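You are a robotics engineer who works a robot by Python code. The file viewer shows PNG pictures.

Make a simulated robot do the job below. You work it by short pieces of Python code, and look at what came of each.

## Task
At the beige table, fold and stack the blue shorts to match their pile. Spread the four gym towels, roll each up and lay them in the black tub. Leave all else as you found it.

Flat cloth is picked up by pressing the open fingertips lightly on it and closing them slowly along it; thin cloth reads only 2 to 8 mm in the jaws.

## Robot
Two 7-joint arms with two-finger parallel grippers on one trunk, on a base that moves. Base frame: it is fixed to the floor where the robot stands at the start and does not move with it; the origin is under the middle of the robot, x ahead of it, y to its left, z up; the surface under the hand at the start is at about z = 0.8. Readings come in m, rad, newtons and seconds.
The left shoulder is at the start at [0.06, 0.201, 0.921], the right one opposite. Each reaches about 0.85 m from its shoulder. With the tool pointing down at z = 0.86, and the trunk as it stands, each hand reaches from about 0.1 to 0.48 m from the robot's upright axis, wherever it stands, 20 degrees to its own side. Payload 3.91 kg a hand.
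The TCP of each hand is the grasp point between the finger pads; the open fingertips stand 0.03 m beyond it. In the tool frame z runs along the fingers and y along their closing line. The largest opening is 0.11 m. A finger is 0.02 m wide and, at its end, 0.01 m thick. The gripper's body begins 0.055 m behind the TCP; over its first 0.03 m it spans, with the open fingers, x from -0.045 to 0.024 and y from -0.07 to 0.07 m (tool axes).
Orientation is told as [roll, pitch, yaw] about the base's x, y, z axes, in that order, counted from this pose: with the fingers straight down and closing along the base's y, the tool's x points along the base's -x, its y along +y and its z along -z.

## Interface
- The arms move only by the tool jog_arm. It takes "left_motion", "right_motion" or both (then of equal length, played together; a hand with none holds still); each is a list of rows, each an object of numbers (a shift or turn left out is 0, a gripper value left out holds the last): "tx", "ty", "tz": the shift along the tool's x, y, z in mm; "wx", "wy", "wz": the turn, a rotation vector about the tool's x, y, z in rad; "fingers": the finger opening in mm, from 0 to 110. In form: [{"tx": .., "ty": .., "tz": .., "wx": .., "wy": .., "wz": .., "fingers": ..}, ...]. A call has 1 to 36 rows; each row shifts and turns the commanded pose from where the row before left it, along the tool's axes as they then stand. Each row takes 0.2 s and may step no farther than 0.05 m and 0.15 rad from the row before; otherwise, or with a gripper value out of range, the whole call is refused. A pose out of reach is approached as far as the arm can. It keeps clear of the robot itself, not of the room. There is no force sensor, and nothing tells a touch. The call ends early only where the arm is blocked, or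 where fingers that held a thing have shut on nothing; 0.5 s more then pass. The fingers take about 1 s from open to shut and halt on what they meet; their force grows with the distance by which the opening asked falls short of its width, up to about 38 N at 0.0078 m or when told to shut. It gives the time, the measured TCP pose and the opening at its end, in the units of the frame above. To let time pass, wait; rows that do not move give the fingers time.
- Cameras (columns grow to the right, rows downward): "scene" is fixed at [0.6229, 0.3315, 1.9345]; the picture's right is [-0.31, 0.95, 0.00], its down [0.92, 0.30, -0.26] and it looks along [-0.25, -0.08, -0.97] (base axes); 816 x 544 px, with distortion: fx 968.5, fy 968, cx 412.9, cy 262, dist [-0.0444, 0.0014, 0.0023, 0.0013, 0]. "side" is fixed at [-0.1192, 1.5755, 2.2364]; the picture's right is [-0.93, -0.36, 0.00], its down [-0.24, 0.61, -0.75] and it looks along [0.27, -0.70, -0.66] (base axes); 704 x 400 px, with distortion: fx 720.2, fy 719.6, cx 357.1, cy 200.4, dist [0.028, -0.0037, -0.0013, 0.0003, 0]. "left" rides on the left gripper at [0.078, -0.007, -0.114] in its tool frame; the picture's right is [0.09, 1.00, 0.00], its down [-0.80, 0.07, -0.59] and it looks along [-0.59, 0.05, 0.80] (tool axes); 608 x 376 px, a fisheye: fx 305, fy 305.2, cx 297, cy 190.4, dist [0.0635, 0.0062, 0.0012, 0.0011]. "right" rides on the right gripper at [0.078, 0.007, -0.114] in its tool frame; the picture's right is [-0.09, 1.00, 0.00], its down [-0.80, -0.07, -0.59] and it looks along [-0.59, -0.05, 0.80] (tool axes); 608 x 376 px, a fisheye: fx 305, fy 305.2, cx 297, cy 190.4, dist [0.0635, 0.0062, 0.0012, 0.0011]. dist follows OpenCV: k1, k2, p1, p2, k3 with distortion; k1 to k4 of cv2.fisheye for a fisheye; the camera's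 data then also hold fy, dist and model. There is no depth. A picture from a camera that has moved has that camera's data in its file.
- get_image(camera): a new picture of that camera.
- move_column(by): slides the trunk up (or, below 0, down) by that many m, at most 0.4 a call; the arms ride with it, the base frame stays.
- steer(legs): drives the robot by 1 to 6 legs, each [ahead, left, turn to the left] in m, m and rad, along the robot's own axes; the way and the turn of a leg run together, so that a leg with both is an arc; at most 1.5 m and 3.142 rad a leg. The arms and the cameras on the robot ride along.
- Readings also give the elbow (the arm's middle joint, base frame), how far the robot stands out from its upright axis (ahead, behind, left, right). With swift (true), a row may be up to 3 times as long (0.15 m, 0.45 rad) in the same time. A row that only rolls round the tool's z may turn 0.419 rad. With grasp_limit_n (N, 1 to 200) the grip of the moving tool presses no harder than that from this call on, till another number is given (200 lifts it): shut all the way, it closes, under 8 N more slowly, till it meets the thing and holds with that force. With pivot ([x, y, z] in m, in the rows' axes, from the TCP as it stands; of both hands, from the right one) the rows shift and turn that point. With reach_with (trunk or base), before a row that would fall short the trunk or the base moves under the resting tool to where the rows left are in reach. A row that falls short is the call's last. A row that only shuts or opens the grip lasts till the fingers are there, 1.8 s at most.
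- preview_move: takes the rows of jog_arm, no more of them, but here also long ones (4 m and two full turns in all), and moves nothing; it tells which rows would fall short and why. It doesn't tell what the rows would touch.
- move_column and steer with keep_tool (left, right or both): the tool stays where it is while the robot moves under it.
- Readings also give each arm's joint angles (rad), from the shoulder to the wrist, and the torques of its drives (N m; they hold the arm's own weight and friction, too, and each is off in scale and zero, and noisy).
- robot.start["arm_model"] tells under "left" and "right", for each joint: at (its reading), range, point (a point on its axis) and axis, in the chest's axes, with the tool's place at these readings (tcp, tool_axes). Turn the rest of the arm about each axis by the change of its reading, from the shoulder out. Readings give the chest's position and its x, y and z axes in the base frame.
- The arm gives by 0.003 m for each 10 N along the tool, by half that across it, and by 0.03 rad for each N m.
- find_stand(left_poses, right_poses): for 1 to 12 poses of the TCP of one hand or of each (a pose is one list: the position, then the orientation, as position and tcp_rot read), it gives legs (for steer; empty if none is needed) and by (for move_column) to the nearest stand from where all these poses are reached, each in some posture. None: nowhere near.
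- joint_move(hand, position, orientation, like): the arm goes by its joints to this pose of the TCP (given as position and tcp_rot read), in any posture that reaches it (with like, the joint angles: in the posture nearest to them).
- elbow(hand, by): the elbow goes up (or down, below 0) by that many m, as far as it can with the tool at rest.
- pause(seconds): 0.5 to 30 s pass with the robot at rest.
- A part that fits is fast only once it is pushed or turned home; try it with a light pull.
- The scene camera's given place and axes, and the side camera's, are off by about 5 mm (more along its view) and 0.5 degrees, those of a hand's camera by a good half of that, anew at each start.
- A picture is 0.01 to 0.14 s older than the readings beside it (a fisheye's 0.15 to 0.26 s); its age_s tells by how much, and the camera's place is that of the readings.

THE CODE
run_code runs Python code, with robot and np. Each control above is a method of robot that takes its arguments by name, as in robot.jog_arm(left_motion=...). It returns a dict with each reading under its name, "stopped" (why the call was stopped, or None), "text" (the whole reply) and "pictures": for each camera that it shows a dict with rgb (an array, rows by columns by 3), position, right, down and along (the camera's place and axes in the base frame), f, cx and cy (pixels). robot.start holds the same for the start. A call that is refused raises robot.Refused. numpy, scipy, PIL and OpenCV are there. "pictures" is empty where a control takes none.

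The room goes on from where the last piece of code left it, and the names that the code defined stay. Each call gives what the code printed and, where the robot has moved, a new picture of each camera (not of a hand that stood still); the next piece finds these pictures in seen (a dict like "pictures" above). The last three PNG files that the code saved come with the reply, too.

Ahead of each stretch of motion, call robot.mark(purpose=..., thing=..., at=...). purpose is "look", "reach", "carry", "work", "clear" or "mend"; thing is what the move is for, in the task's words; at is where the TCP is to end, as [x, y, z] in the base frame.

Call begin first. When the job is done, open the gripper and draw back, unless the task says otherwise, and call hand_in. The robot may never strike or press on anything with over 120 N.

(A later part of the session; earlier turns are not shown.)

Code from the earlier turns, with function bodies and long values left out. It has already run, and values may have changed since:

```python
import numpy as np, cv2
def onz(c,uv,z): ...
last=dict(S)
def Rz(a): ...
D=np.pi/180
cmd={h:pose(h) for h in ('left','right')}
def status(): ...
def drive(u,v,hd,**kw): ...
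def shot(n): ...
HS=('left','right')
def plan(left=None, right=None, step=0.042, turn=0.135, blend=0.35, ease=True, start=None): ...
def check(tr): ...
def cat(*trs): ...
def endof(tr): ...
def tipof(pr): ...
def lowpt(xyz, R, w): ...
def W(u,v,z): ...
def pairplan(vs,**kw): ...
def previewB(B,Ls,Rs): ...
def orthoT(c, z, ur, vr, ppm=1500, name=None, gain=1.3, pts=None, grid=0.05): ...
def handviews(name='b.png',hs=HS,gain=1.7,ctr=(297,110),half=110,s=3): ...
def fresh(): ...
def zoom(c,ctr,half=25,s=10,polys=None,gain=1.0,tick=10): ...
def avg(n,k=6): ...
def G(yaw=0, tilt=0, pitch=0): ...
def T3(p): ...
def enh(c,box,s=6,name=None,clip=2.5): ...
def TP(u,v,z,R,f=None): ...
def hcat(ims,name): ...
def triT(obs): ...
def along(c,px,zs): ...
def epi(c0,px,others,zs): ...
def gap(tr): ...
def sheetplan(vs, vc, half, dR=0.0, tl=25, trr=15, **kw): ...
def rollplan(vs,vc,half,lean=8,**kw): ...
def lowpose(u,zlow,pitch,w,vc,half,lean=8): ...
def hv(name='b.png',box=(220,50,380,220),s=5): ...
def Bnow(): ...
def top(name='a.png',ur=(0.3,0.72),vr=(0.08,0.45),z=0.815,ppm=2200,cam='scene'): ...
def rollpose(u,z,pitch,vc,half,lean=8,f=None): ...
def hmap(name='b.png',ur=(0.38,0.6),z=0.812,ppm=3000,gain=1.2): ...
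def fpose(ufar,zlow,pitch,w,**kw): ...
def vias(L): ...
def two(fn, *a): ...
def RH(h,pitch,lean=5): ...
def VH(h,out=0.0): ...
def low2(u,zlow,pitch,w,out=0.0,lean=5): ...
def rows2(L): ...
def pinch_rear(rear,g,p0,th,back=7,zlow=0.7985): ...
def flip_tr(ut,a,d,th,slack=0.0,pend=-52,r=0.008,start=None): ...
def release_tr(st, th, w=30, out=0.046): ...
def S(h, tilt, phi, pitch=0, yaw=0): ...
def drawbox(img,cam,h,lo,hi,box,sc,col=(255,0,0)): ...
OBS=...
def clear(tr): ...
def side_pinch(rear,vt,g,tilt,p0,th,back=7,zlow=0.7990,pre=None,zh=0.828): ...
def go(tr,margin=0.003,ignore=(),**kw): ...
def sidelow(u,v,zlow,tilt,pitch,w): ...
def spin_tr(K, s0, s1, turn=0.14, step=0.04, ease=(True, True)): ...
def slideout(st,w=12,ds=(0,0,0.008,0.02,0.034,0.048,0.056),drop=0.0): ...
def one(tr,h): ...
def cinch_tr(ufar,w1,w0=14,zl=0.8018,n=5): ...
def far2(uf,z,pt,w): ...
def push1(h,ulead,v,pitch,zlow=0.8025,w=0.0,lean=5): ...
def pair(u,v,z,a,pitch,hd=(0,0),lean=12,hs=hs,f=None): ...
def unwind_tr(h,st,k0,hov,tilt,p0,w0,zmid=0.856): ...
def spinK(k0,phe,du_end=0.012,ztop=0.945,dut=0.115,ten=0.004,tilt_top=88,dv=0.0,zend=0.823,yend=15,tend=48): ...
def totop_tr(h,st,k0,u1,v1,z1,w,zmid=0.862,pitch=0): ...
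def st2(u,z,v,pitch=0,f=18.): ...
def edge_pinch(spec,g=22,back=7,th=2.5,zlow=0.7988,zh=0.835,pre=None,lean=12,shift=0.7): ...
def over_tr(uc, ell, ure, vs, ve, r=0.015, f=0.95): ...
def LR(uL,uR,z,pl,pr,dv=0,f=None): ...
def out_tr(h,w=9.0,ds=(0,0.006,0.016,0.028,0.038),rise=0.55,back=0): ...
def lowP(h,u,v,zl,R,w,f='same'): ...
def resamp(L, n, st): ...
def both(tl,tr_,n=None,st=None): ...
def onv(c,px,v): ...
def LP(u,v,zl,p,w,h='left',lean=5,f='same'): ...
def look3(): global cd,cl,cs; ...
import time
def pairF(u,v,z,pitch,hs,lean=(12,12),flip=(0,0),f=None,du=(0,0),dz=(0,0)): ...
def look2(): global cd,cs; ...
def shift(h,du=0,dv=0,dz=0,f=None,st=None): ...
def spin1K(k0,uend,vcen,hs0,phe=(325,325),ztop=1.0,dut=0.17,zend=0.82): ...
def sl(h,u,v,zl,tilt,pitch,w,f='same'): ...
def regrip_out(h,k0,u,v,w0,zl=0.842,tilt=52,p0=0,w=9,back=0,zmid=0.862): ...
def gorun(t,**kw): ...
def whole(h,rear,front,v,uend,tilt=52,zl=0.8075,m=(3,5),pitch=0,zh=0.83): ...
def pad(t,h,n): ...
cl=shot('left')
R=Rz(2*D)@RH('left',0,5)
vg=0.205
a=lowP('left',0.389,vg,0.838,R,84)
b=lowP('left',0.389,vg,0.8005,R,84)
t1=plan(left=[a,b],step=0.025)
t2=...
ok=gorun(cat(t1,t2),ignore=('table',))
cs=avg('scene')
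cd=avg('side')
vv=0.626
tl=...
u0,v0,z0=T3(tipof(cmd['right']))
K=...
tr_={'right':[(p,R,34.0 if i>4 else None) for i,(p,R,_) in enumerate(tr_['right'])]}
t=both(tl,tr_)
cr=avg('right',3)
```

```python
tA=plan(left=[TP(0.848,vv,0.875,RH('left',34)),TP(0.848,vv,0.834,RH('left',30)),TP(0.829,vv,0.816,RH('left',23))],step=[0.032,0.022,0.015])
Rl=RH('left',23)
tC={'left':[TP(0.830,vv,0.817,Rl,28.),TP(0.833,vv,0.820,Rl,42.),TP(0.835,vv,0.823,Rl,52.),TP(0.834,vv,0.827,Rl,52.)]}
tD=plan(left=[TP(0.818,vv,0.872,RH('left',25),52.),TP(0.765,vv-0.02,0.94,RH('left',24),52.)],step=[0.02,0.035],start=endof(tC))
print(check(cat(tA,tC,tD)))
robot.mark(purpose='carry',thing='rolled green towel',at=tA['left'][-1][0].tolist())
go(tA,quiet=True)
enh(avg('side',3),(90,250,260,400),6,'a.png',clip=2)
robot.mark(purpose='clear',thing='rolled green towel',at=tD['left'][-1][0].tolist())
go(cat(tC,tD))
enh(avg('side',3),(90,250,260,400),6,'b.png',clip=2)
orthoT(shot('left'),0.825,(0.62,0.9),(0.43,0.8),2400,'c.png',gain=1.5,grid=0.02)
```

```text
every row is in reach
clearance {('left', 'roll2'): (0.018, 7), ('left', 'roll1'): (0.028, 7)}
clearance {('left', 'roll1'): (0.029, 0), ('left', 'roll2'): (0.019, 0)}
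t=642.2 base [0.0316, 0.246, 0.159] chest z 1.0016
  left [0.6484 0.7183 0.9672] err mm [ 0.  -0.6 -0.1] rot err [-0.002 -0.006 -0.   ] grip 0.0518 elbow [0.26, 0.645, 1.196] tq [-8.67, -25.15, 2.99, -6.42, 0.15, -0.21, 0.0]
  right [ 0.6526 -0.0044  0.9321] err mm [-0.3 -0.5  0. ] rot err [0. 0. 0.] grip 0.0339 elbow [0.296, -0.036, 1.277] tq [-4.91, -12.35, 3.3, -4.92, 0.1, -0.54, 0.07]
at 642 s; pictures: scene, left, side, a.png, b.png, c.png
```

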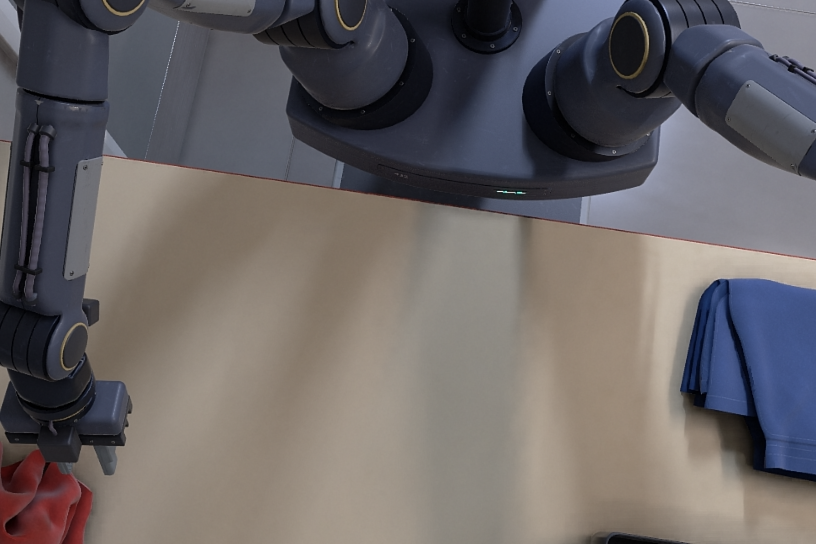

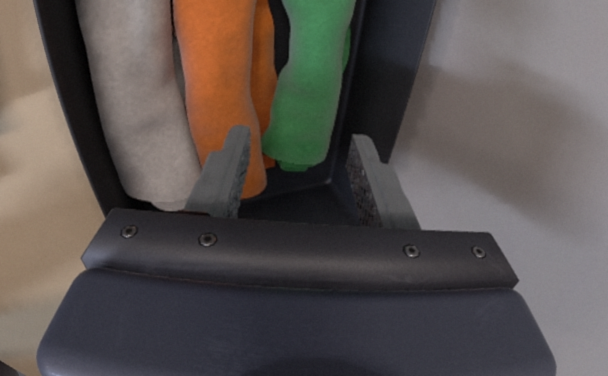

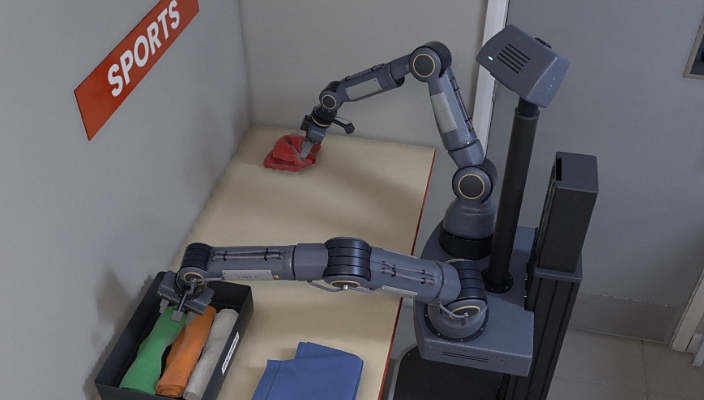

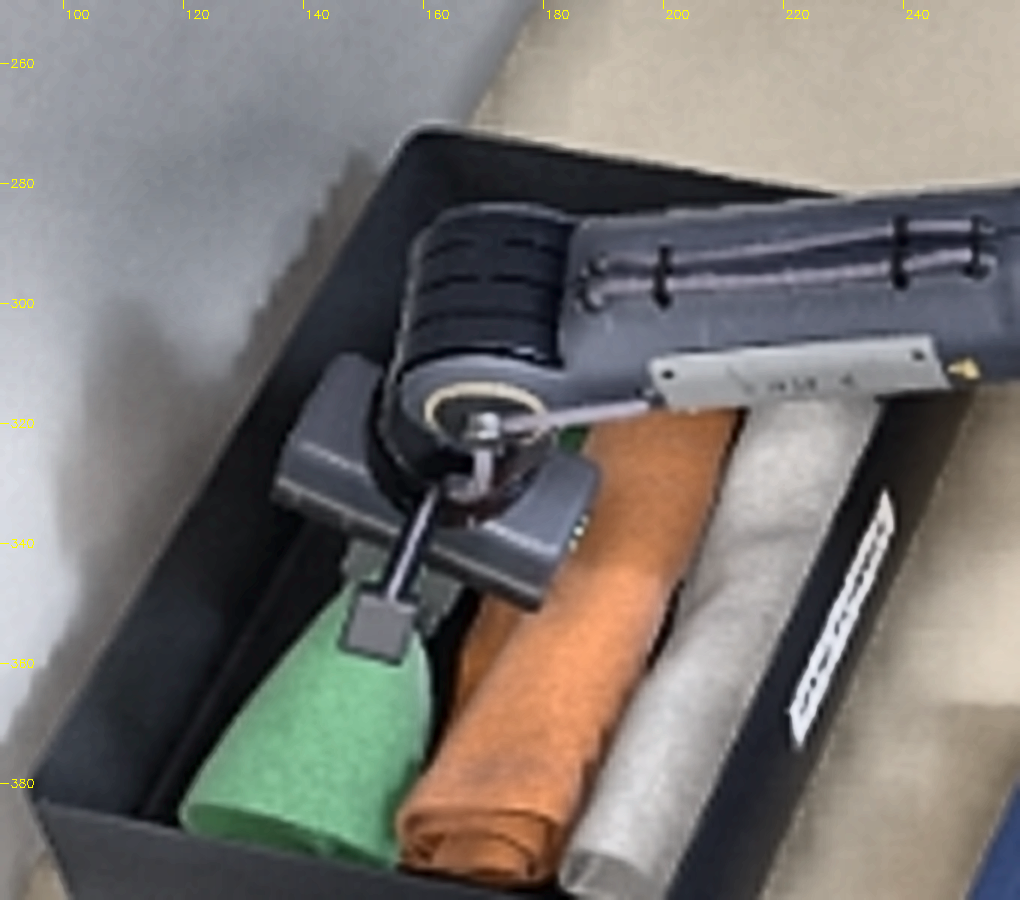

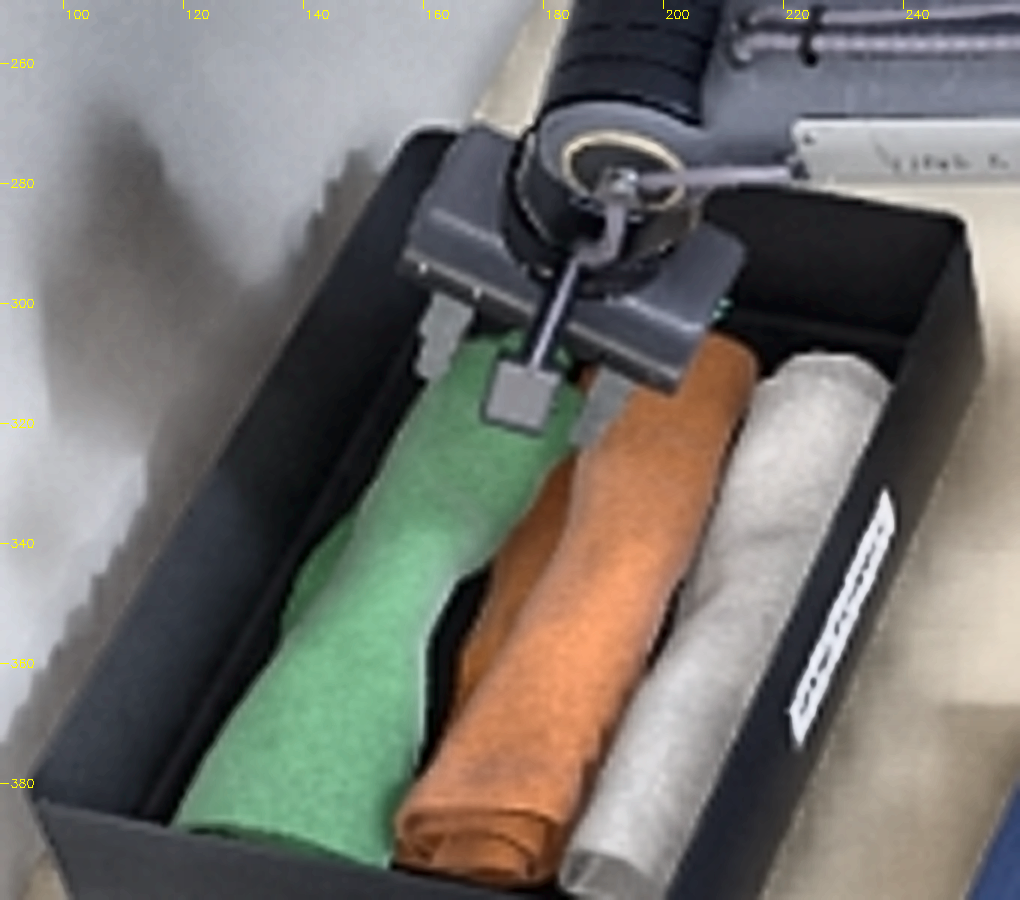

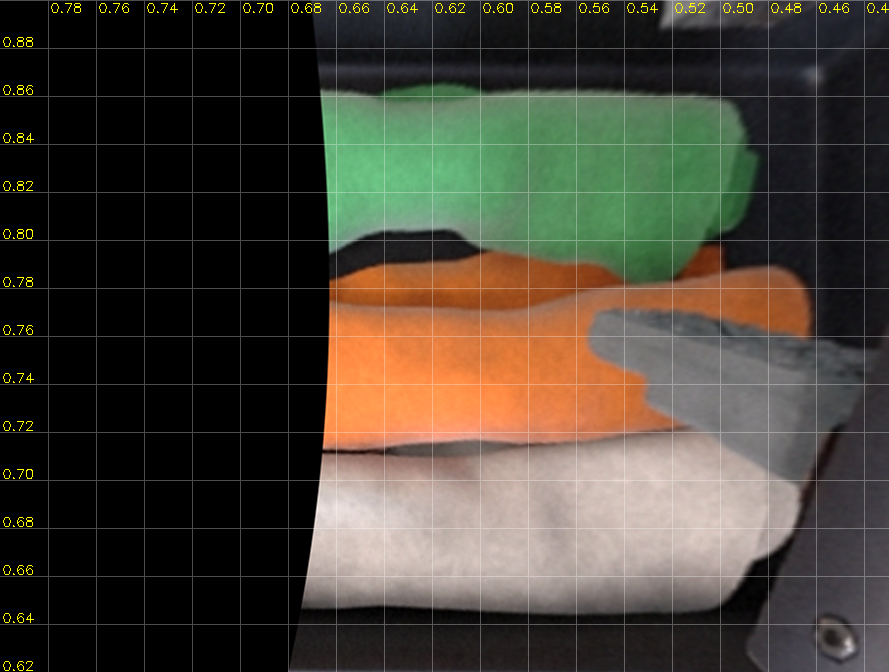

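```python
OBS['roll3']=((0.79,0.87),(0.48,0.77),0.85)
cr=avg('right',6); enh(cr,(80,0,285,205),6,'a.png',clip=3)
enh(cr,(150,5,280,95),10,'b.png',clip=3)
```

```text
at 642 s; pictures: a.png, b.png
```

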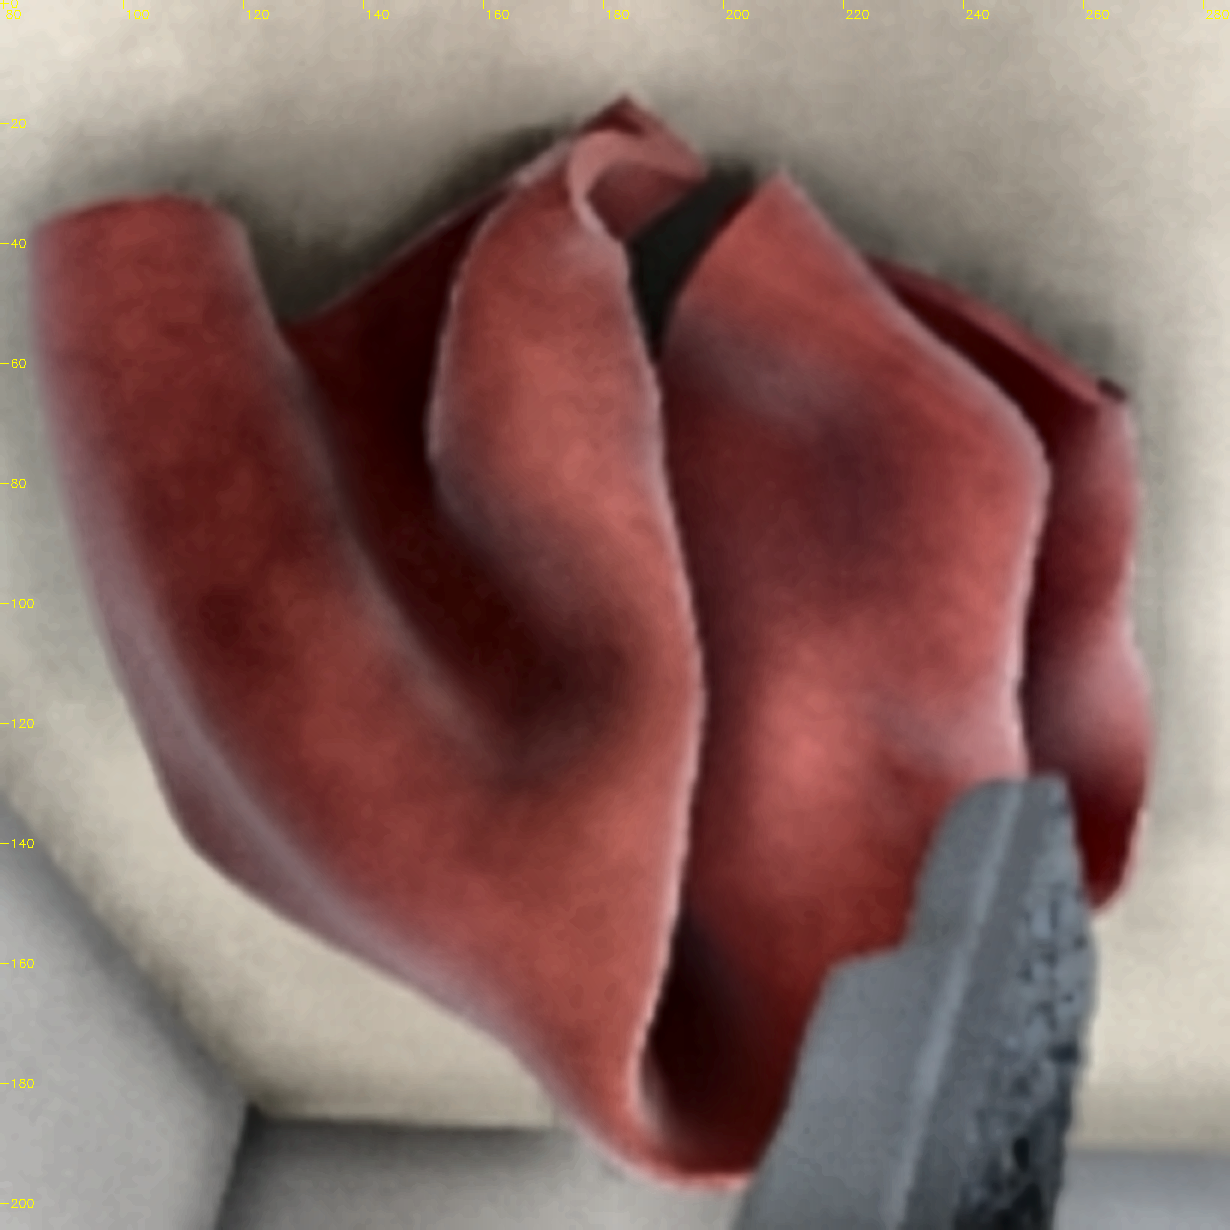

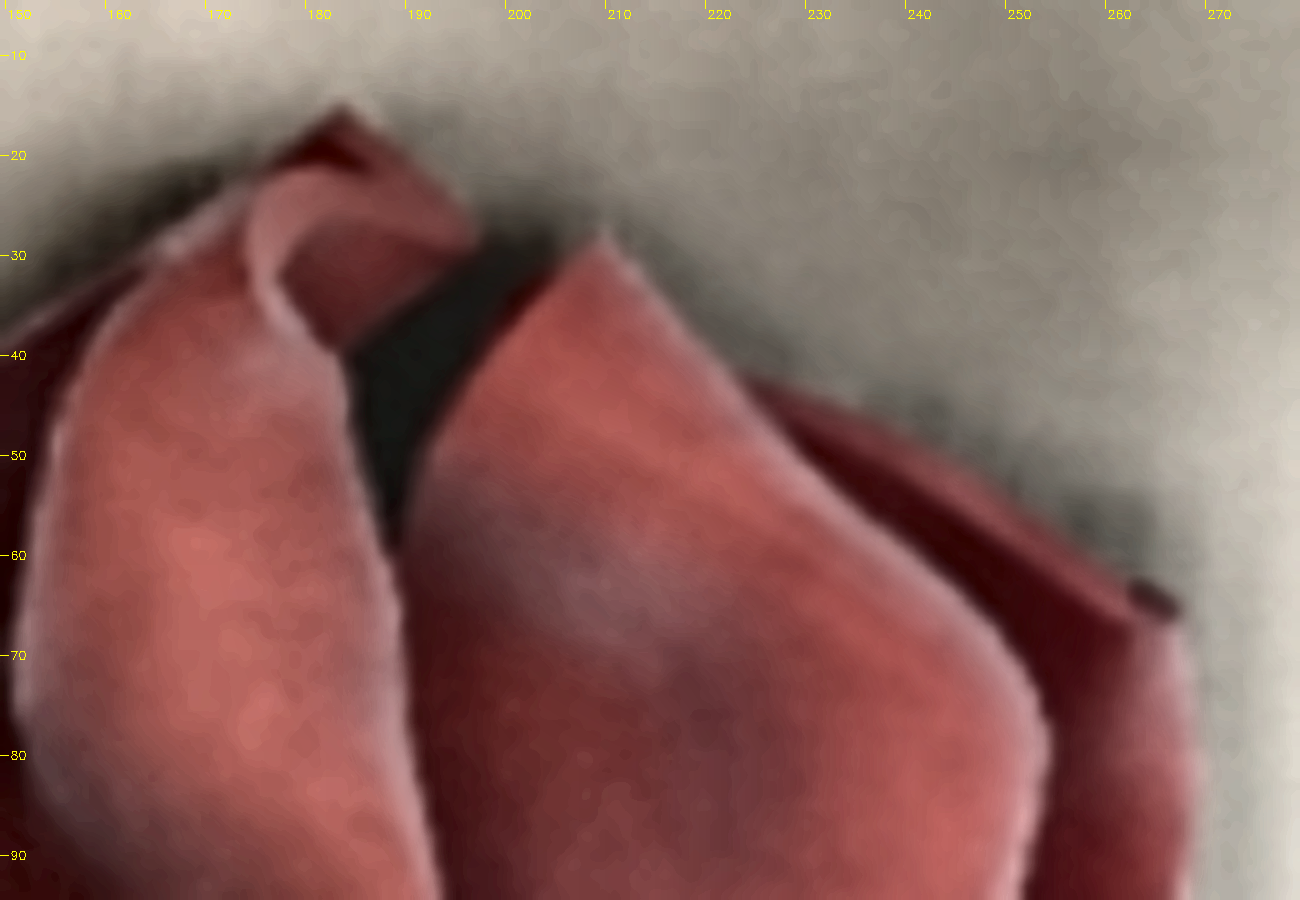

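```python
enh(cs,(15,435,85,485),18,'a.png',clip=3)
for nm,a,b in [('tip',(184,15.5),(51,448)),('foldpt',(197,28.5),(55,457.5)),('rim top',(175,28),(44,449)),('ridge',(184,42),(45,459)),('lobe tip',(210,28),(64,457)),('edgeR',(130,53),(2,467))]:
    print(nm,triT([(cr,a),(cs,b)]),T3(onz(cr,a,0.804)).round(3))
orthoT(cr,0.806,(0.61,0.72),(-0.26,-0.12),7000,'b.png',gain=1.4,grid=0.01)
```

```text
tip (array([ 0.6422, -0.1881,  0.8014]), [[-0.4, 0.1], [0.3, 0.1]]) [ 0.641 -0.187  0.804]
foldpt (array([ 0.652 , -0.1795,  0.8045]), [[-0.8, 0.2], [0.5, 0.1]]) [ 0.652 -0.179  0.804]
rim top (array([ 0.6448, -0.1916,  0.8139]), [[0.1, -0.0], [-0.0, -0.0]]) [ 0.651 -0.196  0.804]
ridge (array([ 0.6556, -0.1867,  0.8163]), [[-0.1, 0.0], [0.1, 0.0]]) [ 0.664 -0.192  0.804]
lobe tip (array([ 0.6499, -0.1683,  0.8078]), [[-0.5, 0.1], [0.3, 0.0]]) [ 0.652 -0.169  0.804]
edgeR (array([ 0.6717, -0.2401,  0.8034]), [[1.3, -0.1], [-0.9, -0.4]]) [ 0.671 -0.241  0.804]
at 642 s; pictures: a.png, b.png
```

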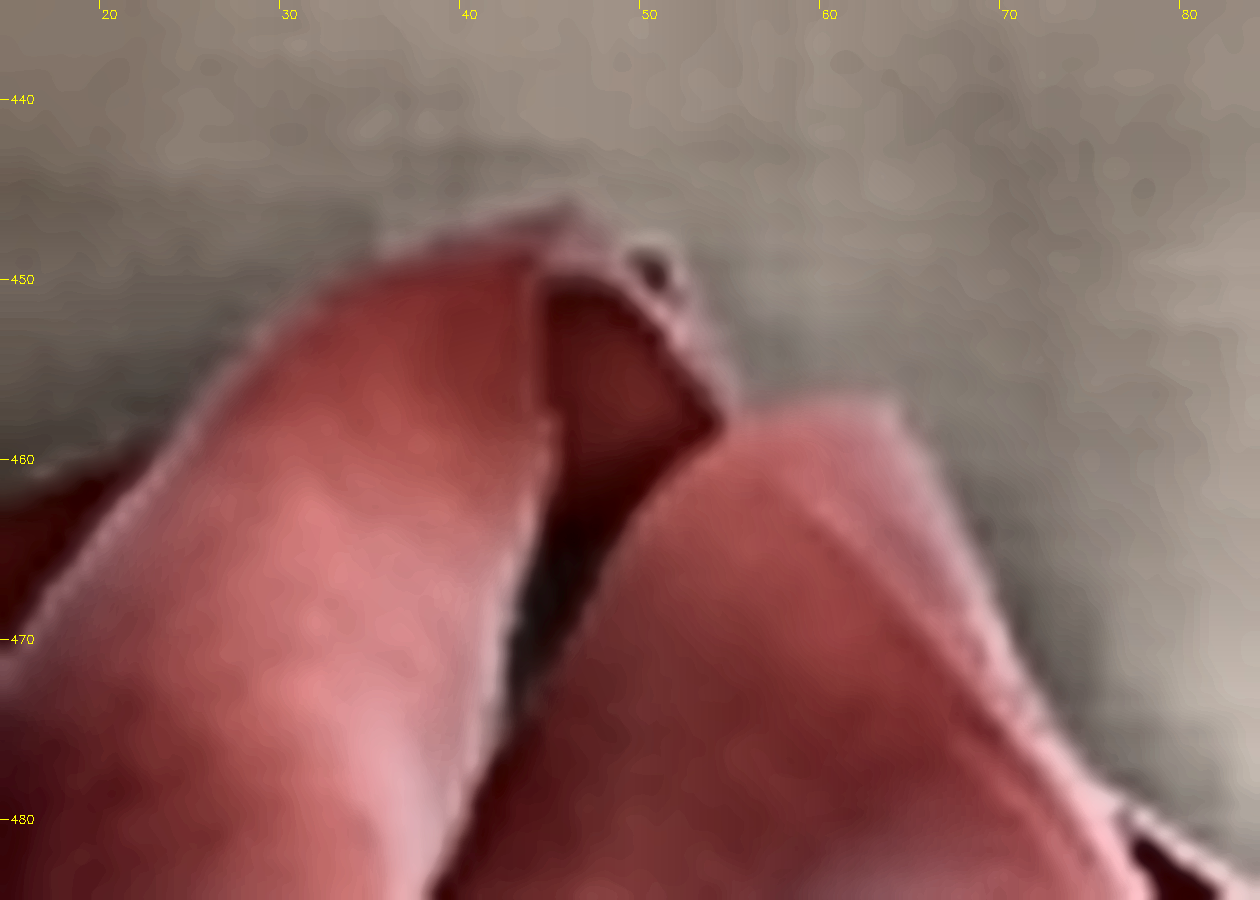

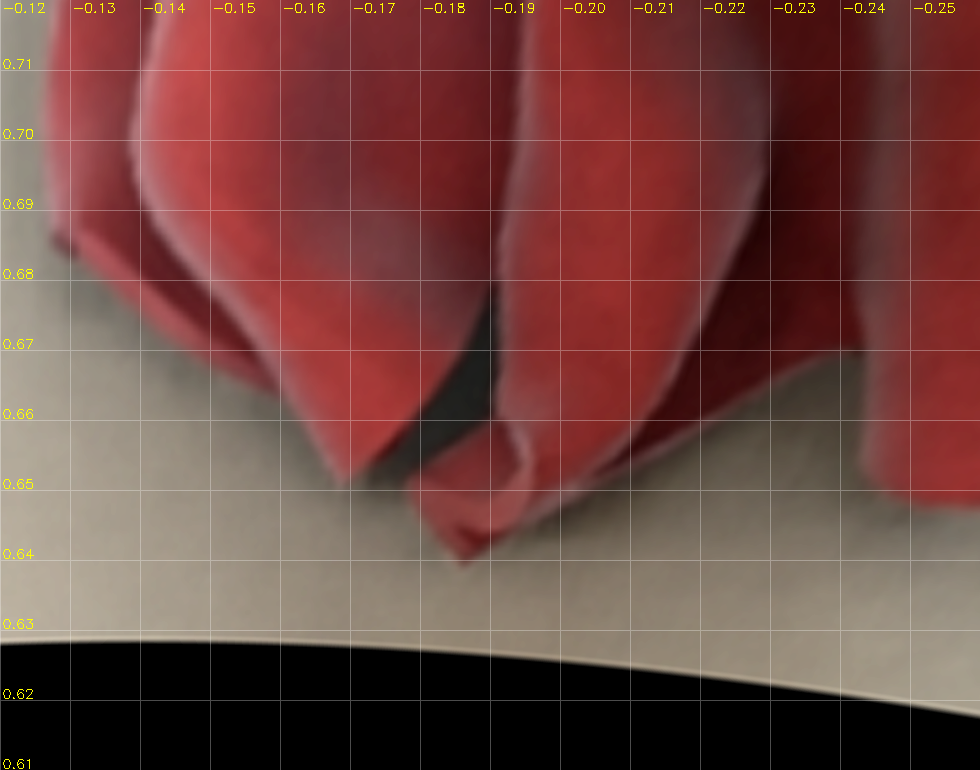

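```python
ang=28.6; n=np.array([np.cos(ang*D),np.sin(ang*D)]); e=np.array([0.6450,-0.1945])
Rr_=Rz(ang*D)@S('right',0,180,6)
def PP(d,w,z,f='same'):
    q=e+n*d/1000; return lowP('right',q[0],q[1],z,Rr_,w,f)
w0=27.; d0=(19-8)/2
t1=plan(right=[PP(d0-10,w0,0.862),PP(d0,w0,0.828)],step=[0.04,0.025])
tl=plan(left=[TP(0.66,0.49,1.01,G(-88,36,14),40.),TP(0.55,0.40,1.06,G(-86,70,0),40.)])
t=both(tl,t1); print(len(tl['left']),len(t1['right']),check(t))
OBS['red']=((0.68,0.805),(-0.295,-0.11),0.875)
robot.mark(purpose='reach',thing='red towel',at=PP(d0,w0,0.7995)[0].tolist())
go(t,ignore=('table',))
c=avg('right',2); hcat([enh(c,(200,20,400,220),4,clip=2.5),orthoT(c,0.806,(0.61,0.72),(-0.25,-0.14),7000,gain=1.4,grid=0.01)],'a.png')
```

```text
10 12 every row is in reach
clearance {}
t=645.2 base [0.0316, 0.246, 0.159] chest z 1.0016
  left [0.4735 0.508  1.0706] err mm [-0.8 -0.6  0.3] rot err [ 0.    -0.002  0.001] grip 0.0398 elbow [0.133, 0.678, 1.244] tq [-5.72, -18.04, 4.4, -5.08, 0.95, 0.32, 0.01]
  right [ 0.6689 -0.0904  0.8597] err mm [-0.5 -0.6 -0.3] rot err [-0.003  0.     0.004] grip 0.0269 elbow [0.381, -0.025, 1.204] tq [-6.19, -16.04, 1.0, -4.83, 0.12, -0.16, 0.02]
at 645 s; pictures: scene, right, left, side, a.png
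```

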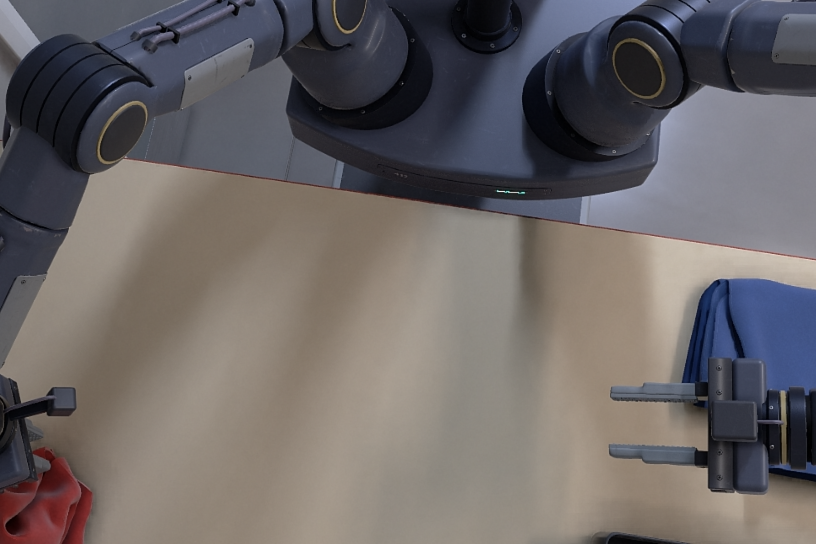

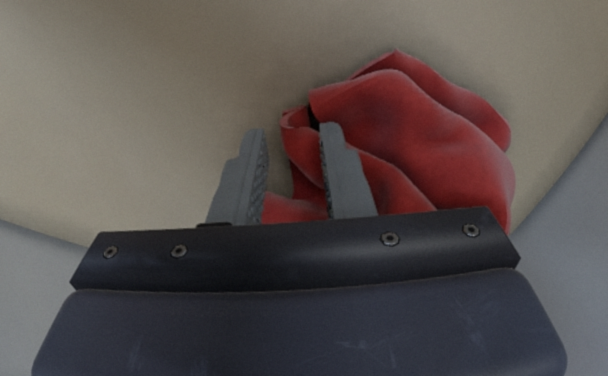

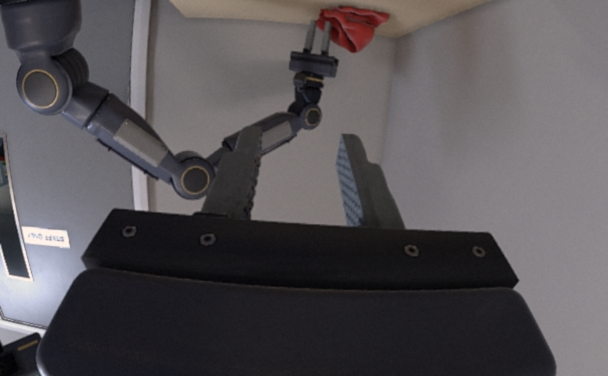

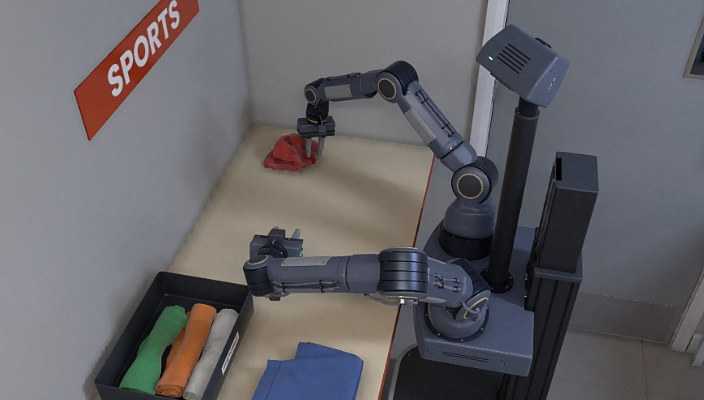

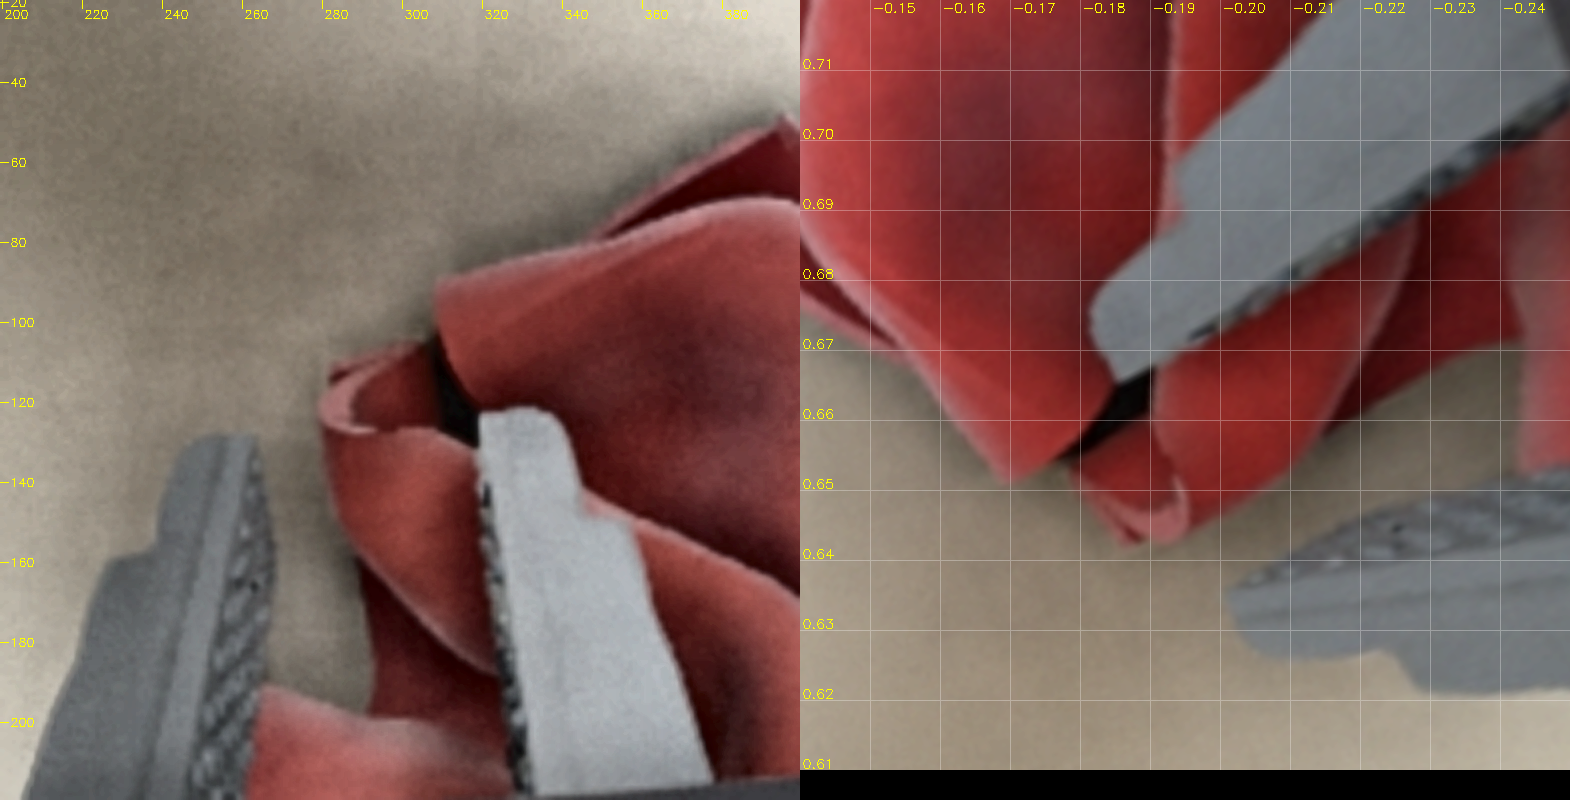

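```python
t1=plan(right=[PP(d0,w0,0.7998)],step=0.015)
t2={'right':[PP(d0+dd,w0,z,f) for dd,z,f in ((0.5,0.7998,20.),(1,0.8,13.),(1,0.8005,0.),(1,0.801,0.),(1,0.801,0.))]}
ok=gorun(cat(t1,t2),ignore=('table','red'))
enh(shot('right'),(200,40,400,230),4,'c.png',clip=2)
if ok and last['right_grip_width']>0.0018:
    del OBS['red']
    u0,v0,z0=T3(tipof(cmd['right']))
    t=plan(right=[TP(0.645,-0.185,0.90,Rz(26*D)@S('right',0,176,10)),TP(0.62,-0.04,1.10,Rz(12*D)@S('right',0,135,40)),TP(0.585,0.14,1.262,S('right',0,90,58))],step=[0.03,0.04,0.034])
    robot.mark(purpose='work',thing='red towel',at=t['right'][-1][0].tolist())
    go(t,ignore=('table',))
    time.sleep(1.5); look3()
```

```text
clearance {('right', 'red'): (0.017, 4)}
t=648.5 base [0.0316, 0.246, 0.159] chest z 1.0017
  left [0.4734 0.5087 1.0703] err mm [-0.9  0.1  0. ] rot err [ 0.    -0.002 -0.001] grip 0.0398 elbow [0.134, 0.679, 1.244] tq [-5.18, -18.77, 4.7, -4.76, 1.06, 0.31, 0.01]
  right [ 0.6716 -0.0889  0.8372] err mm [1.4 0.3 4.2] rot err [-0.002 -0.008 -0.   ] grip 0.0046 elbow [0.389, -0.026, 1.193] tq [-3.36, -11.38, -0.55, -2.25, -0.44, 0.51, 0.08]
clearance {}
t=653.3 base [0.0316, 0.246, 0.159] chest z 1.0016
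  left [0.474  0.5087 1.0703] err mm [-0.3  0.1  0. ] rot err [ 0.    -0.002 -0.001] grip 0.0398 elbow [0.135, 0.679, 1.244] tq [-5.27, -18.62, 4.81, -4.87, 1.07, 0.25, 0.0]
  right [0.5302 0.2249 1.278 ] err mm [-0.6 -0.9  0.1] rot err [ 0.002 -0.003 -0.   ] grip 0.0043 elbow [0.1599, -0.038, 1.324] tq [-1.92, -4.55, 3.17, -5.73, -1.07, -0.93, -0.11]
at 655 s; pictures: scene, right, side, c.png, a.png, b.png
```

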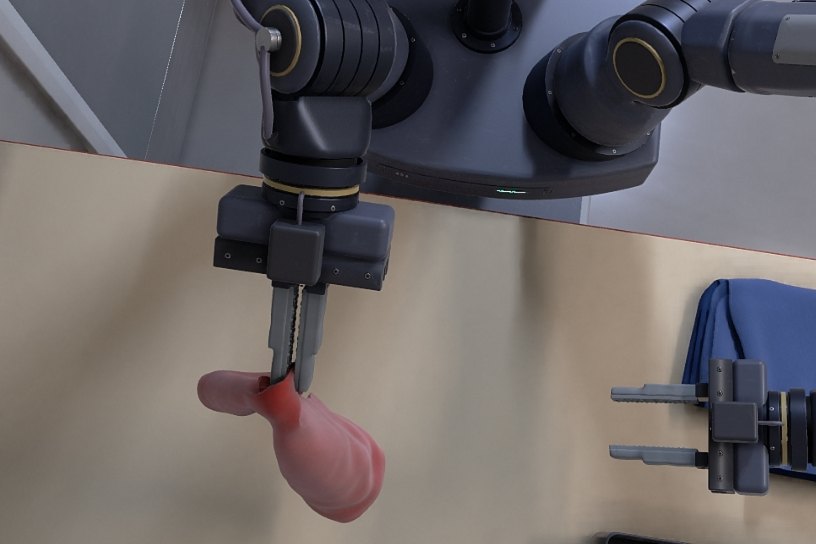

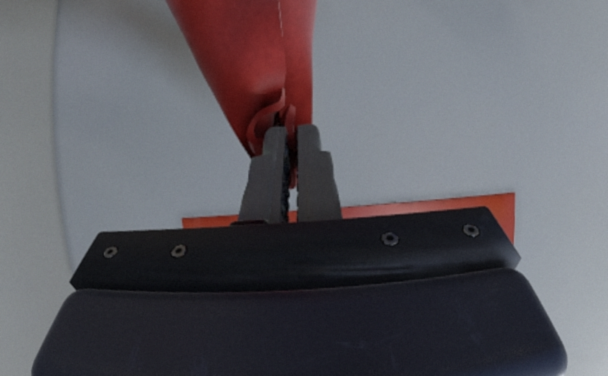

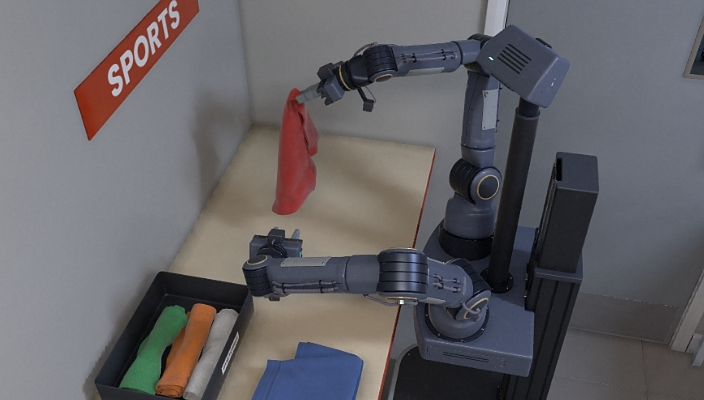

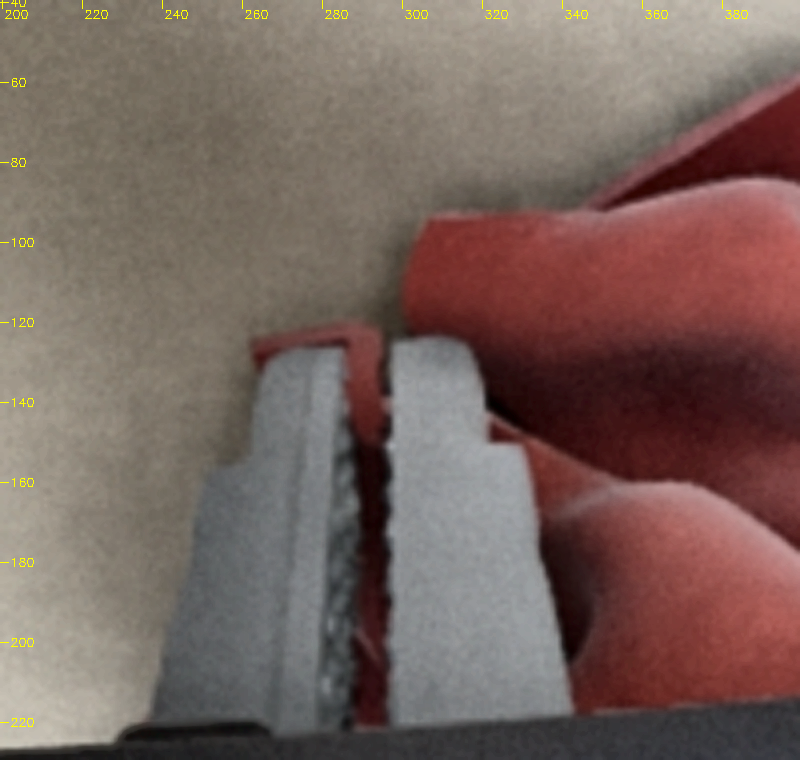

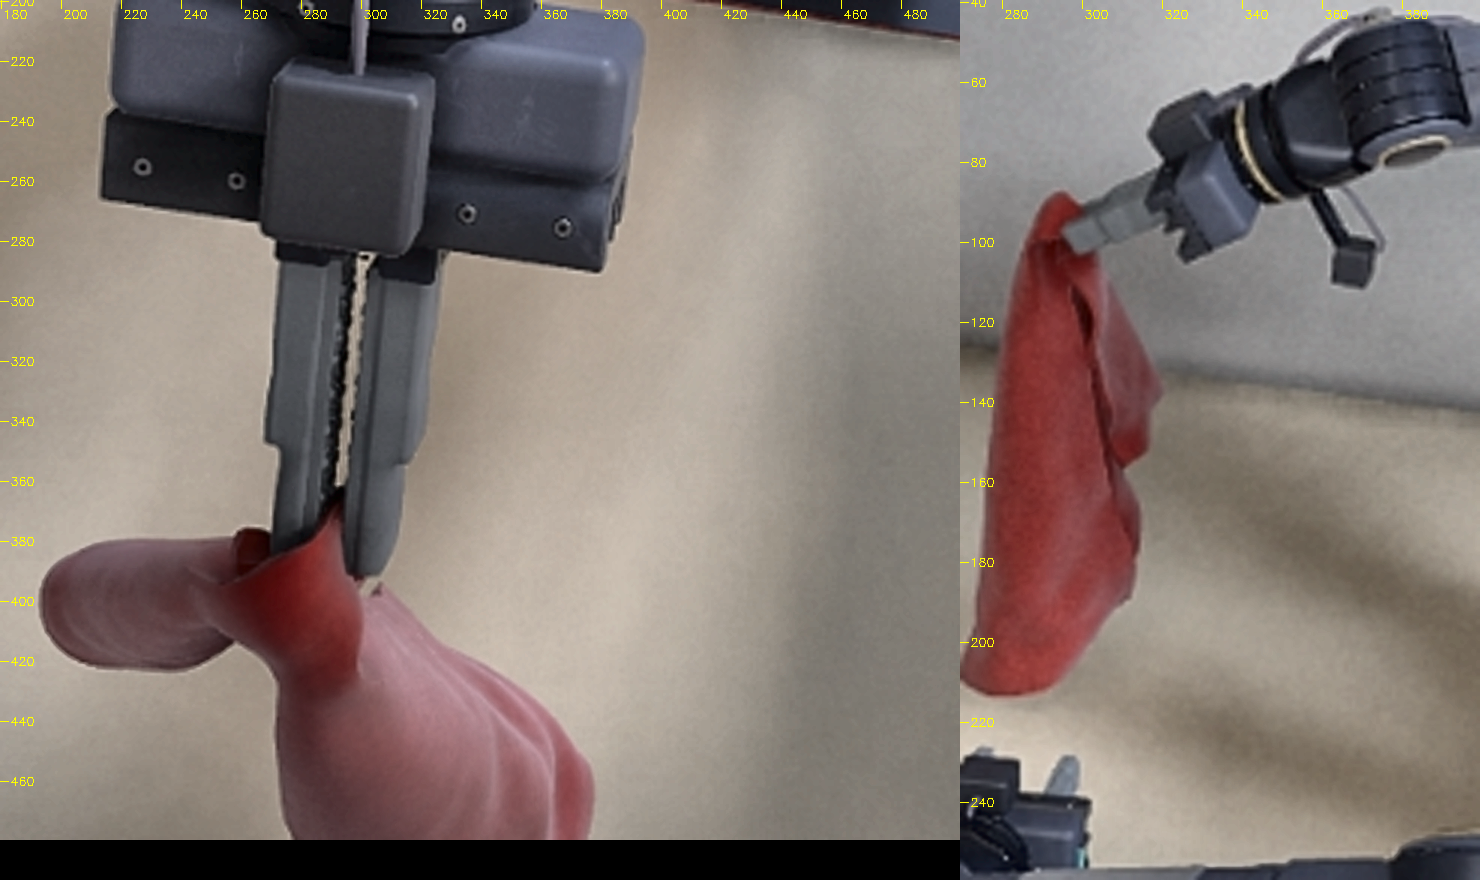

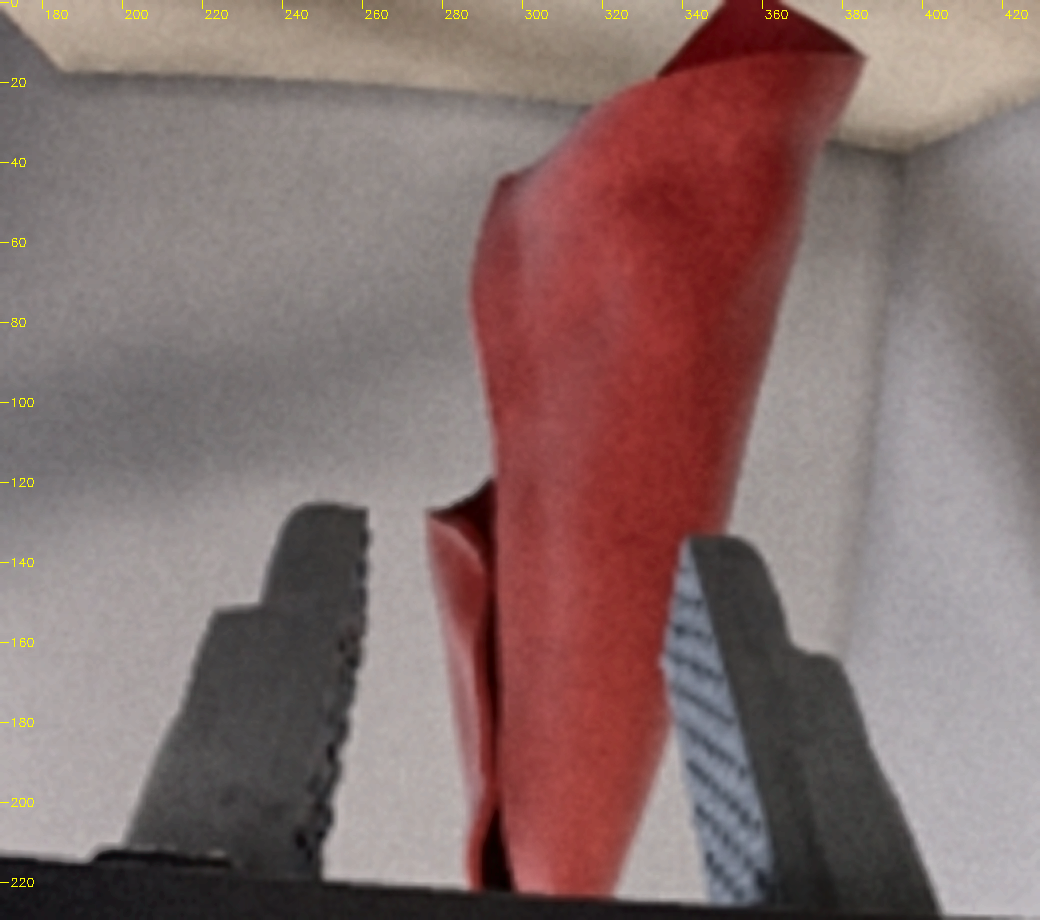

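```python
print(OBS)
look3()
```

```text
{'table': ((0.28, 0.92), (-0.35, 0.79), 0.801), 'wallR': ((-1, 1), (-1, -0.35), 3), 'wallB': ((0.915, 2), (-1, 2), 3), 'pileA': ((0.335, 0.485), (0.523, 0.78), 0.832), 'pileB': ((0.324, 0.49), (0.54, 0.78), 0.851), 'pileC': ((0.324, 0.558), (0.58, 0.78), 0.851), 'tubN': ((0.6, 0.646), (0.44, 0.79), 0.889), 'tubF': ((0.88, 0.92), (0.44, 0.79), 0.889), 'tubR': ((0.63, 0.89), (0.4, 0.45), 0.889), 'tubL': ((0.63, 0.89), (0.78, 0.83), 0.889), 'roll1': ((0.645, 0.72), (0.47, 0.76), 0.848), 'roll2': ((0.715, 0.79), (0.47, 0.75), 0.85), 'roll3': ((0.79, 0.87), (0.48, 0.77), 0.85)}
at 659 s; pictures: a.png, b.png
```

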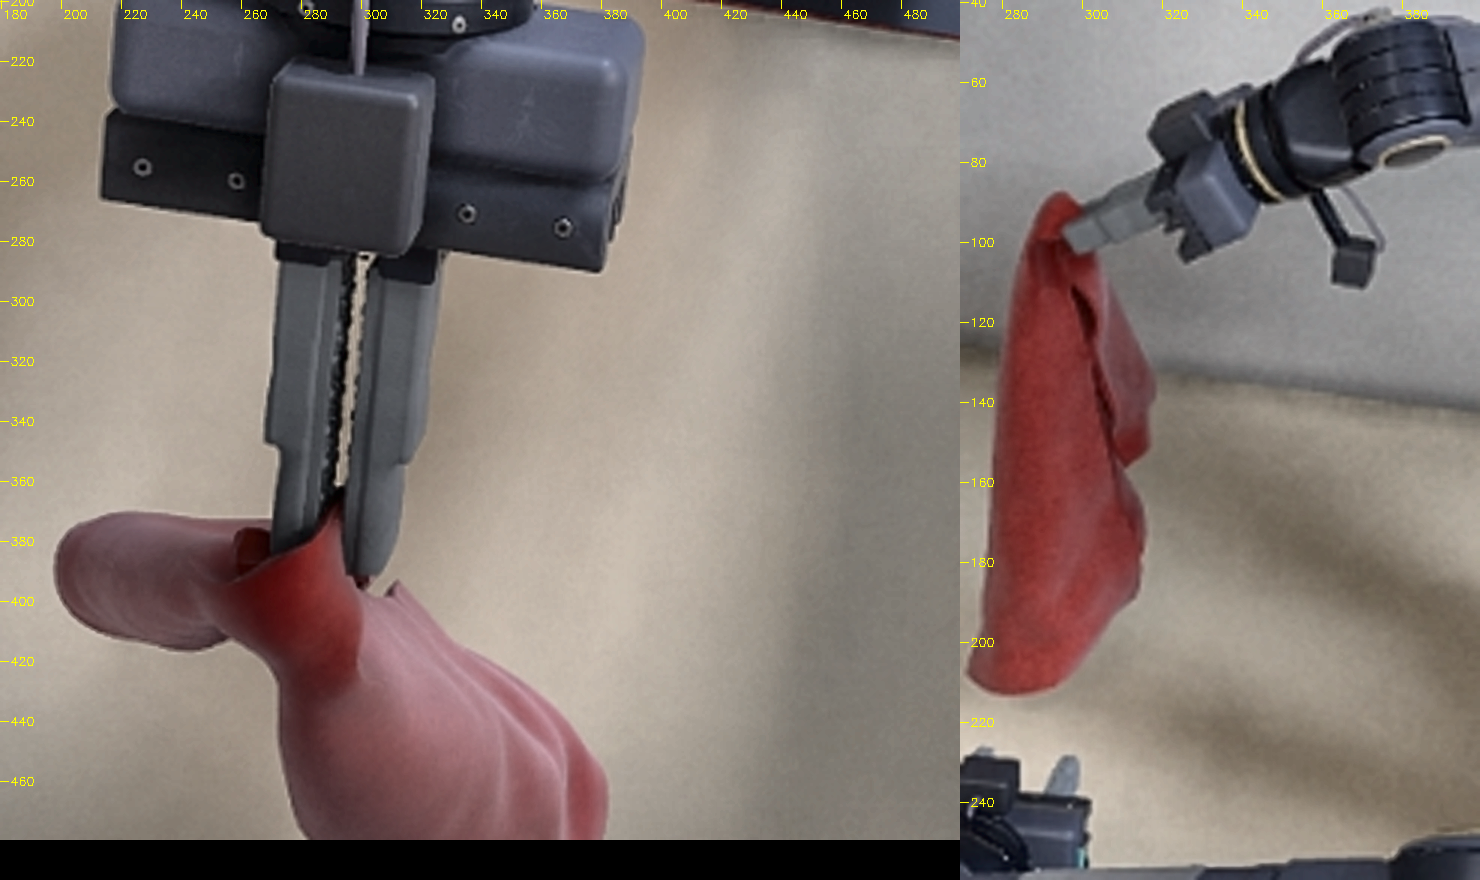

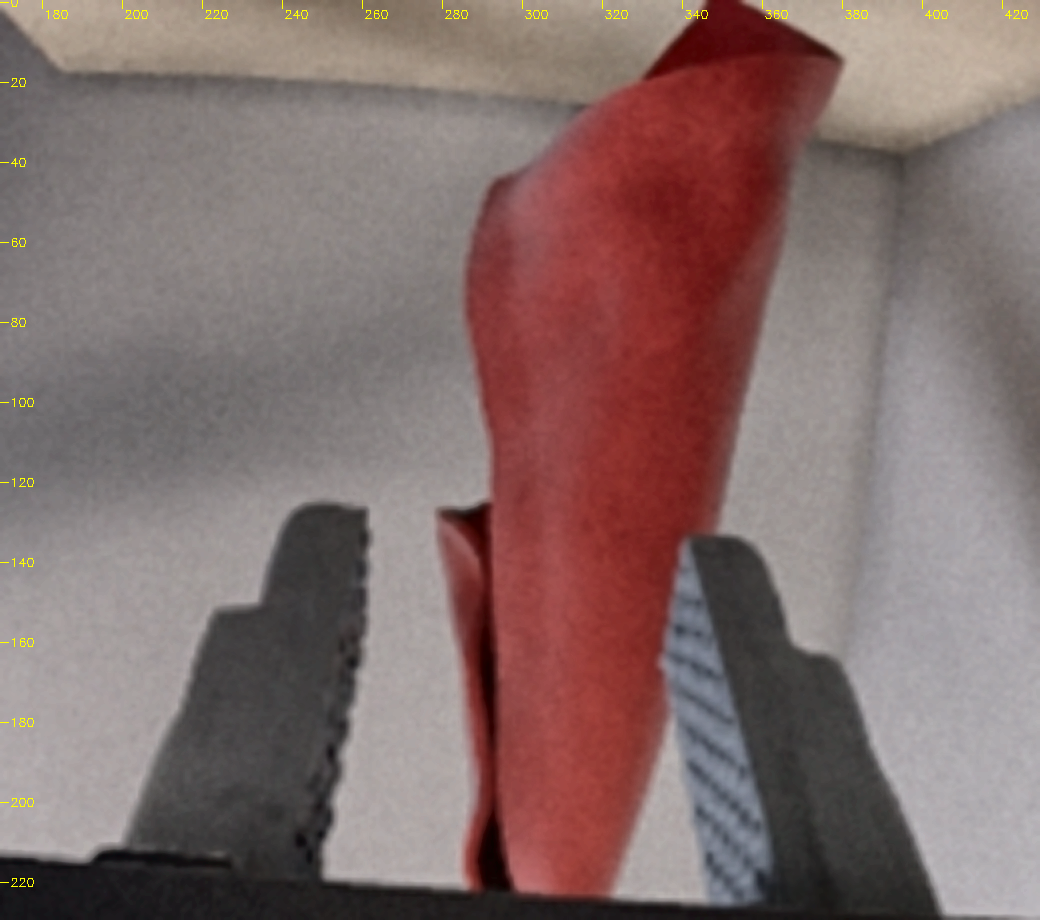

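```python
cr=shot('right')
hcat([cs['rgb'],cd['rgb']],'a.png')
hcat([cv2.resize(cl['rgb'],None,fx=1.3,fy=1.3),cv2.resize(cr['rgb'],None,fx=1.3,fy=1.3)],'b.png')
print({h:T3(tipof(cmd[h])) for h in HS})
print(T3(np.array(cs['position'])),T3(np.array(cd['position'])),T3(np.array(cl['position'])),T3(np.array(cr['position'])))
```

```text
{'left': array([0.55, 0.4 , 1.06]), 'right': array([0.585, 0.14 , 1.262])}
[0.6663 0.2324 1.9325] [0.1317 1.5802 2.2426] [0.5304 0.56   1.0387] [0.4247 0.1481 1.2748]
at 659 s; pictures: a.png, b.png
```

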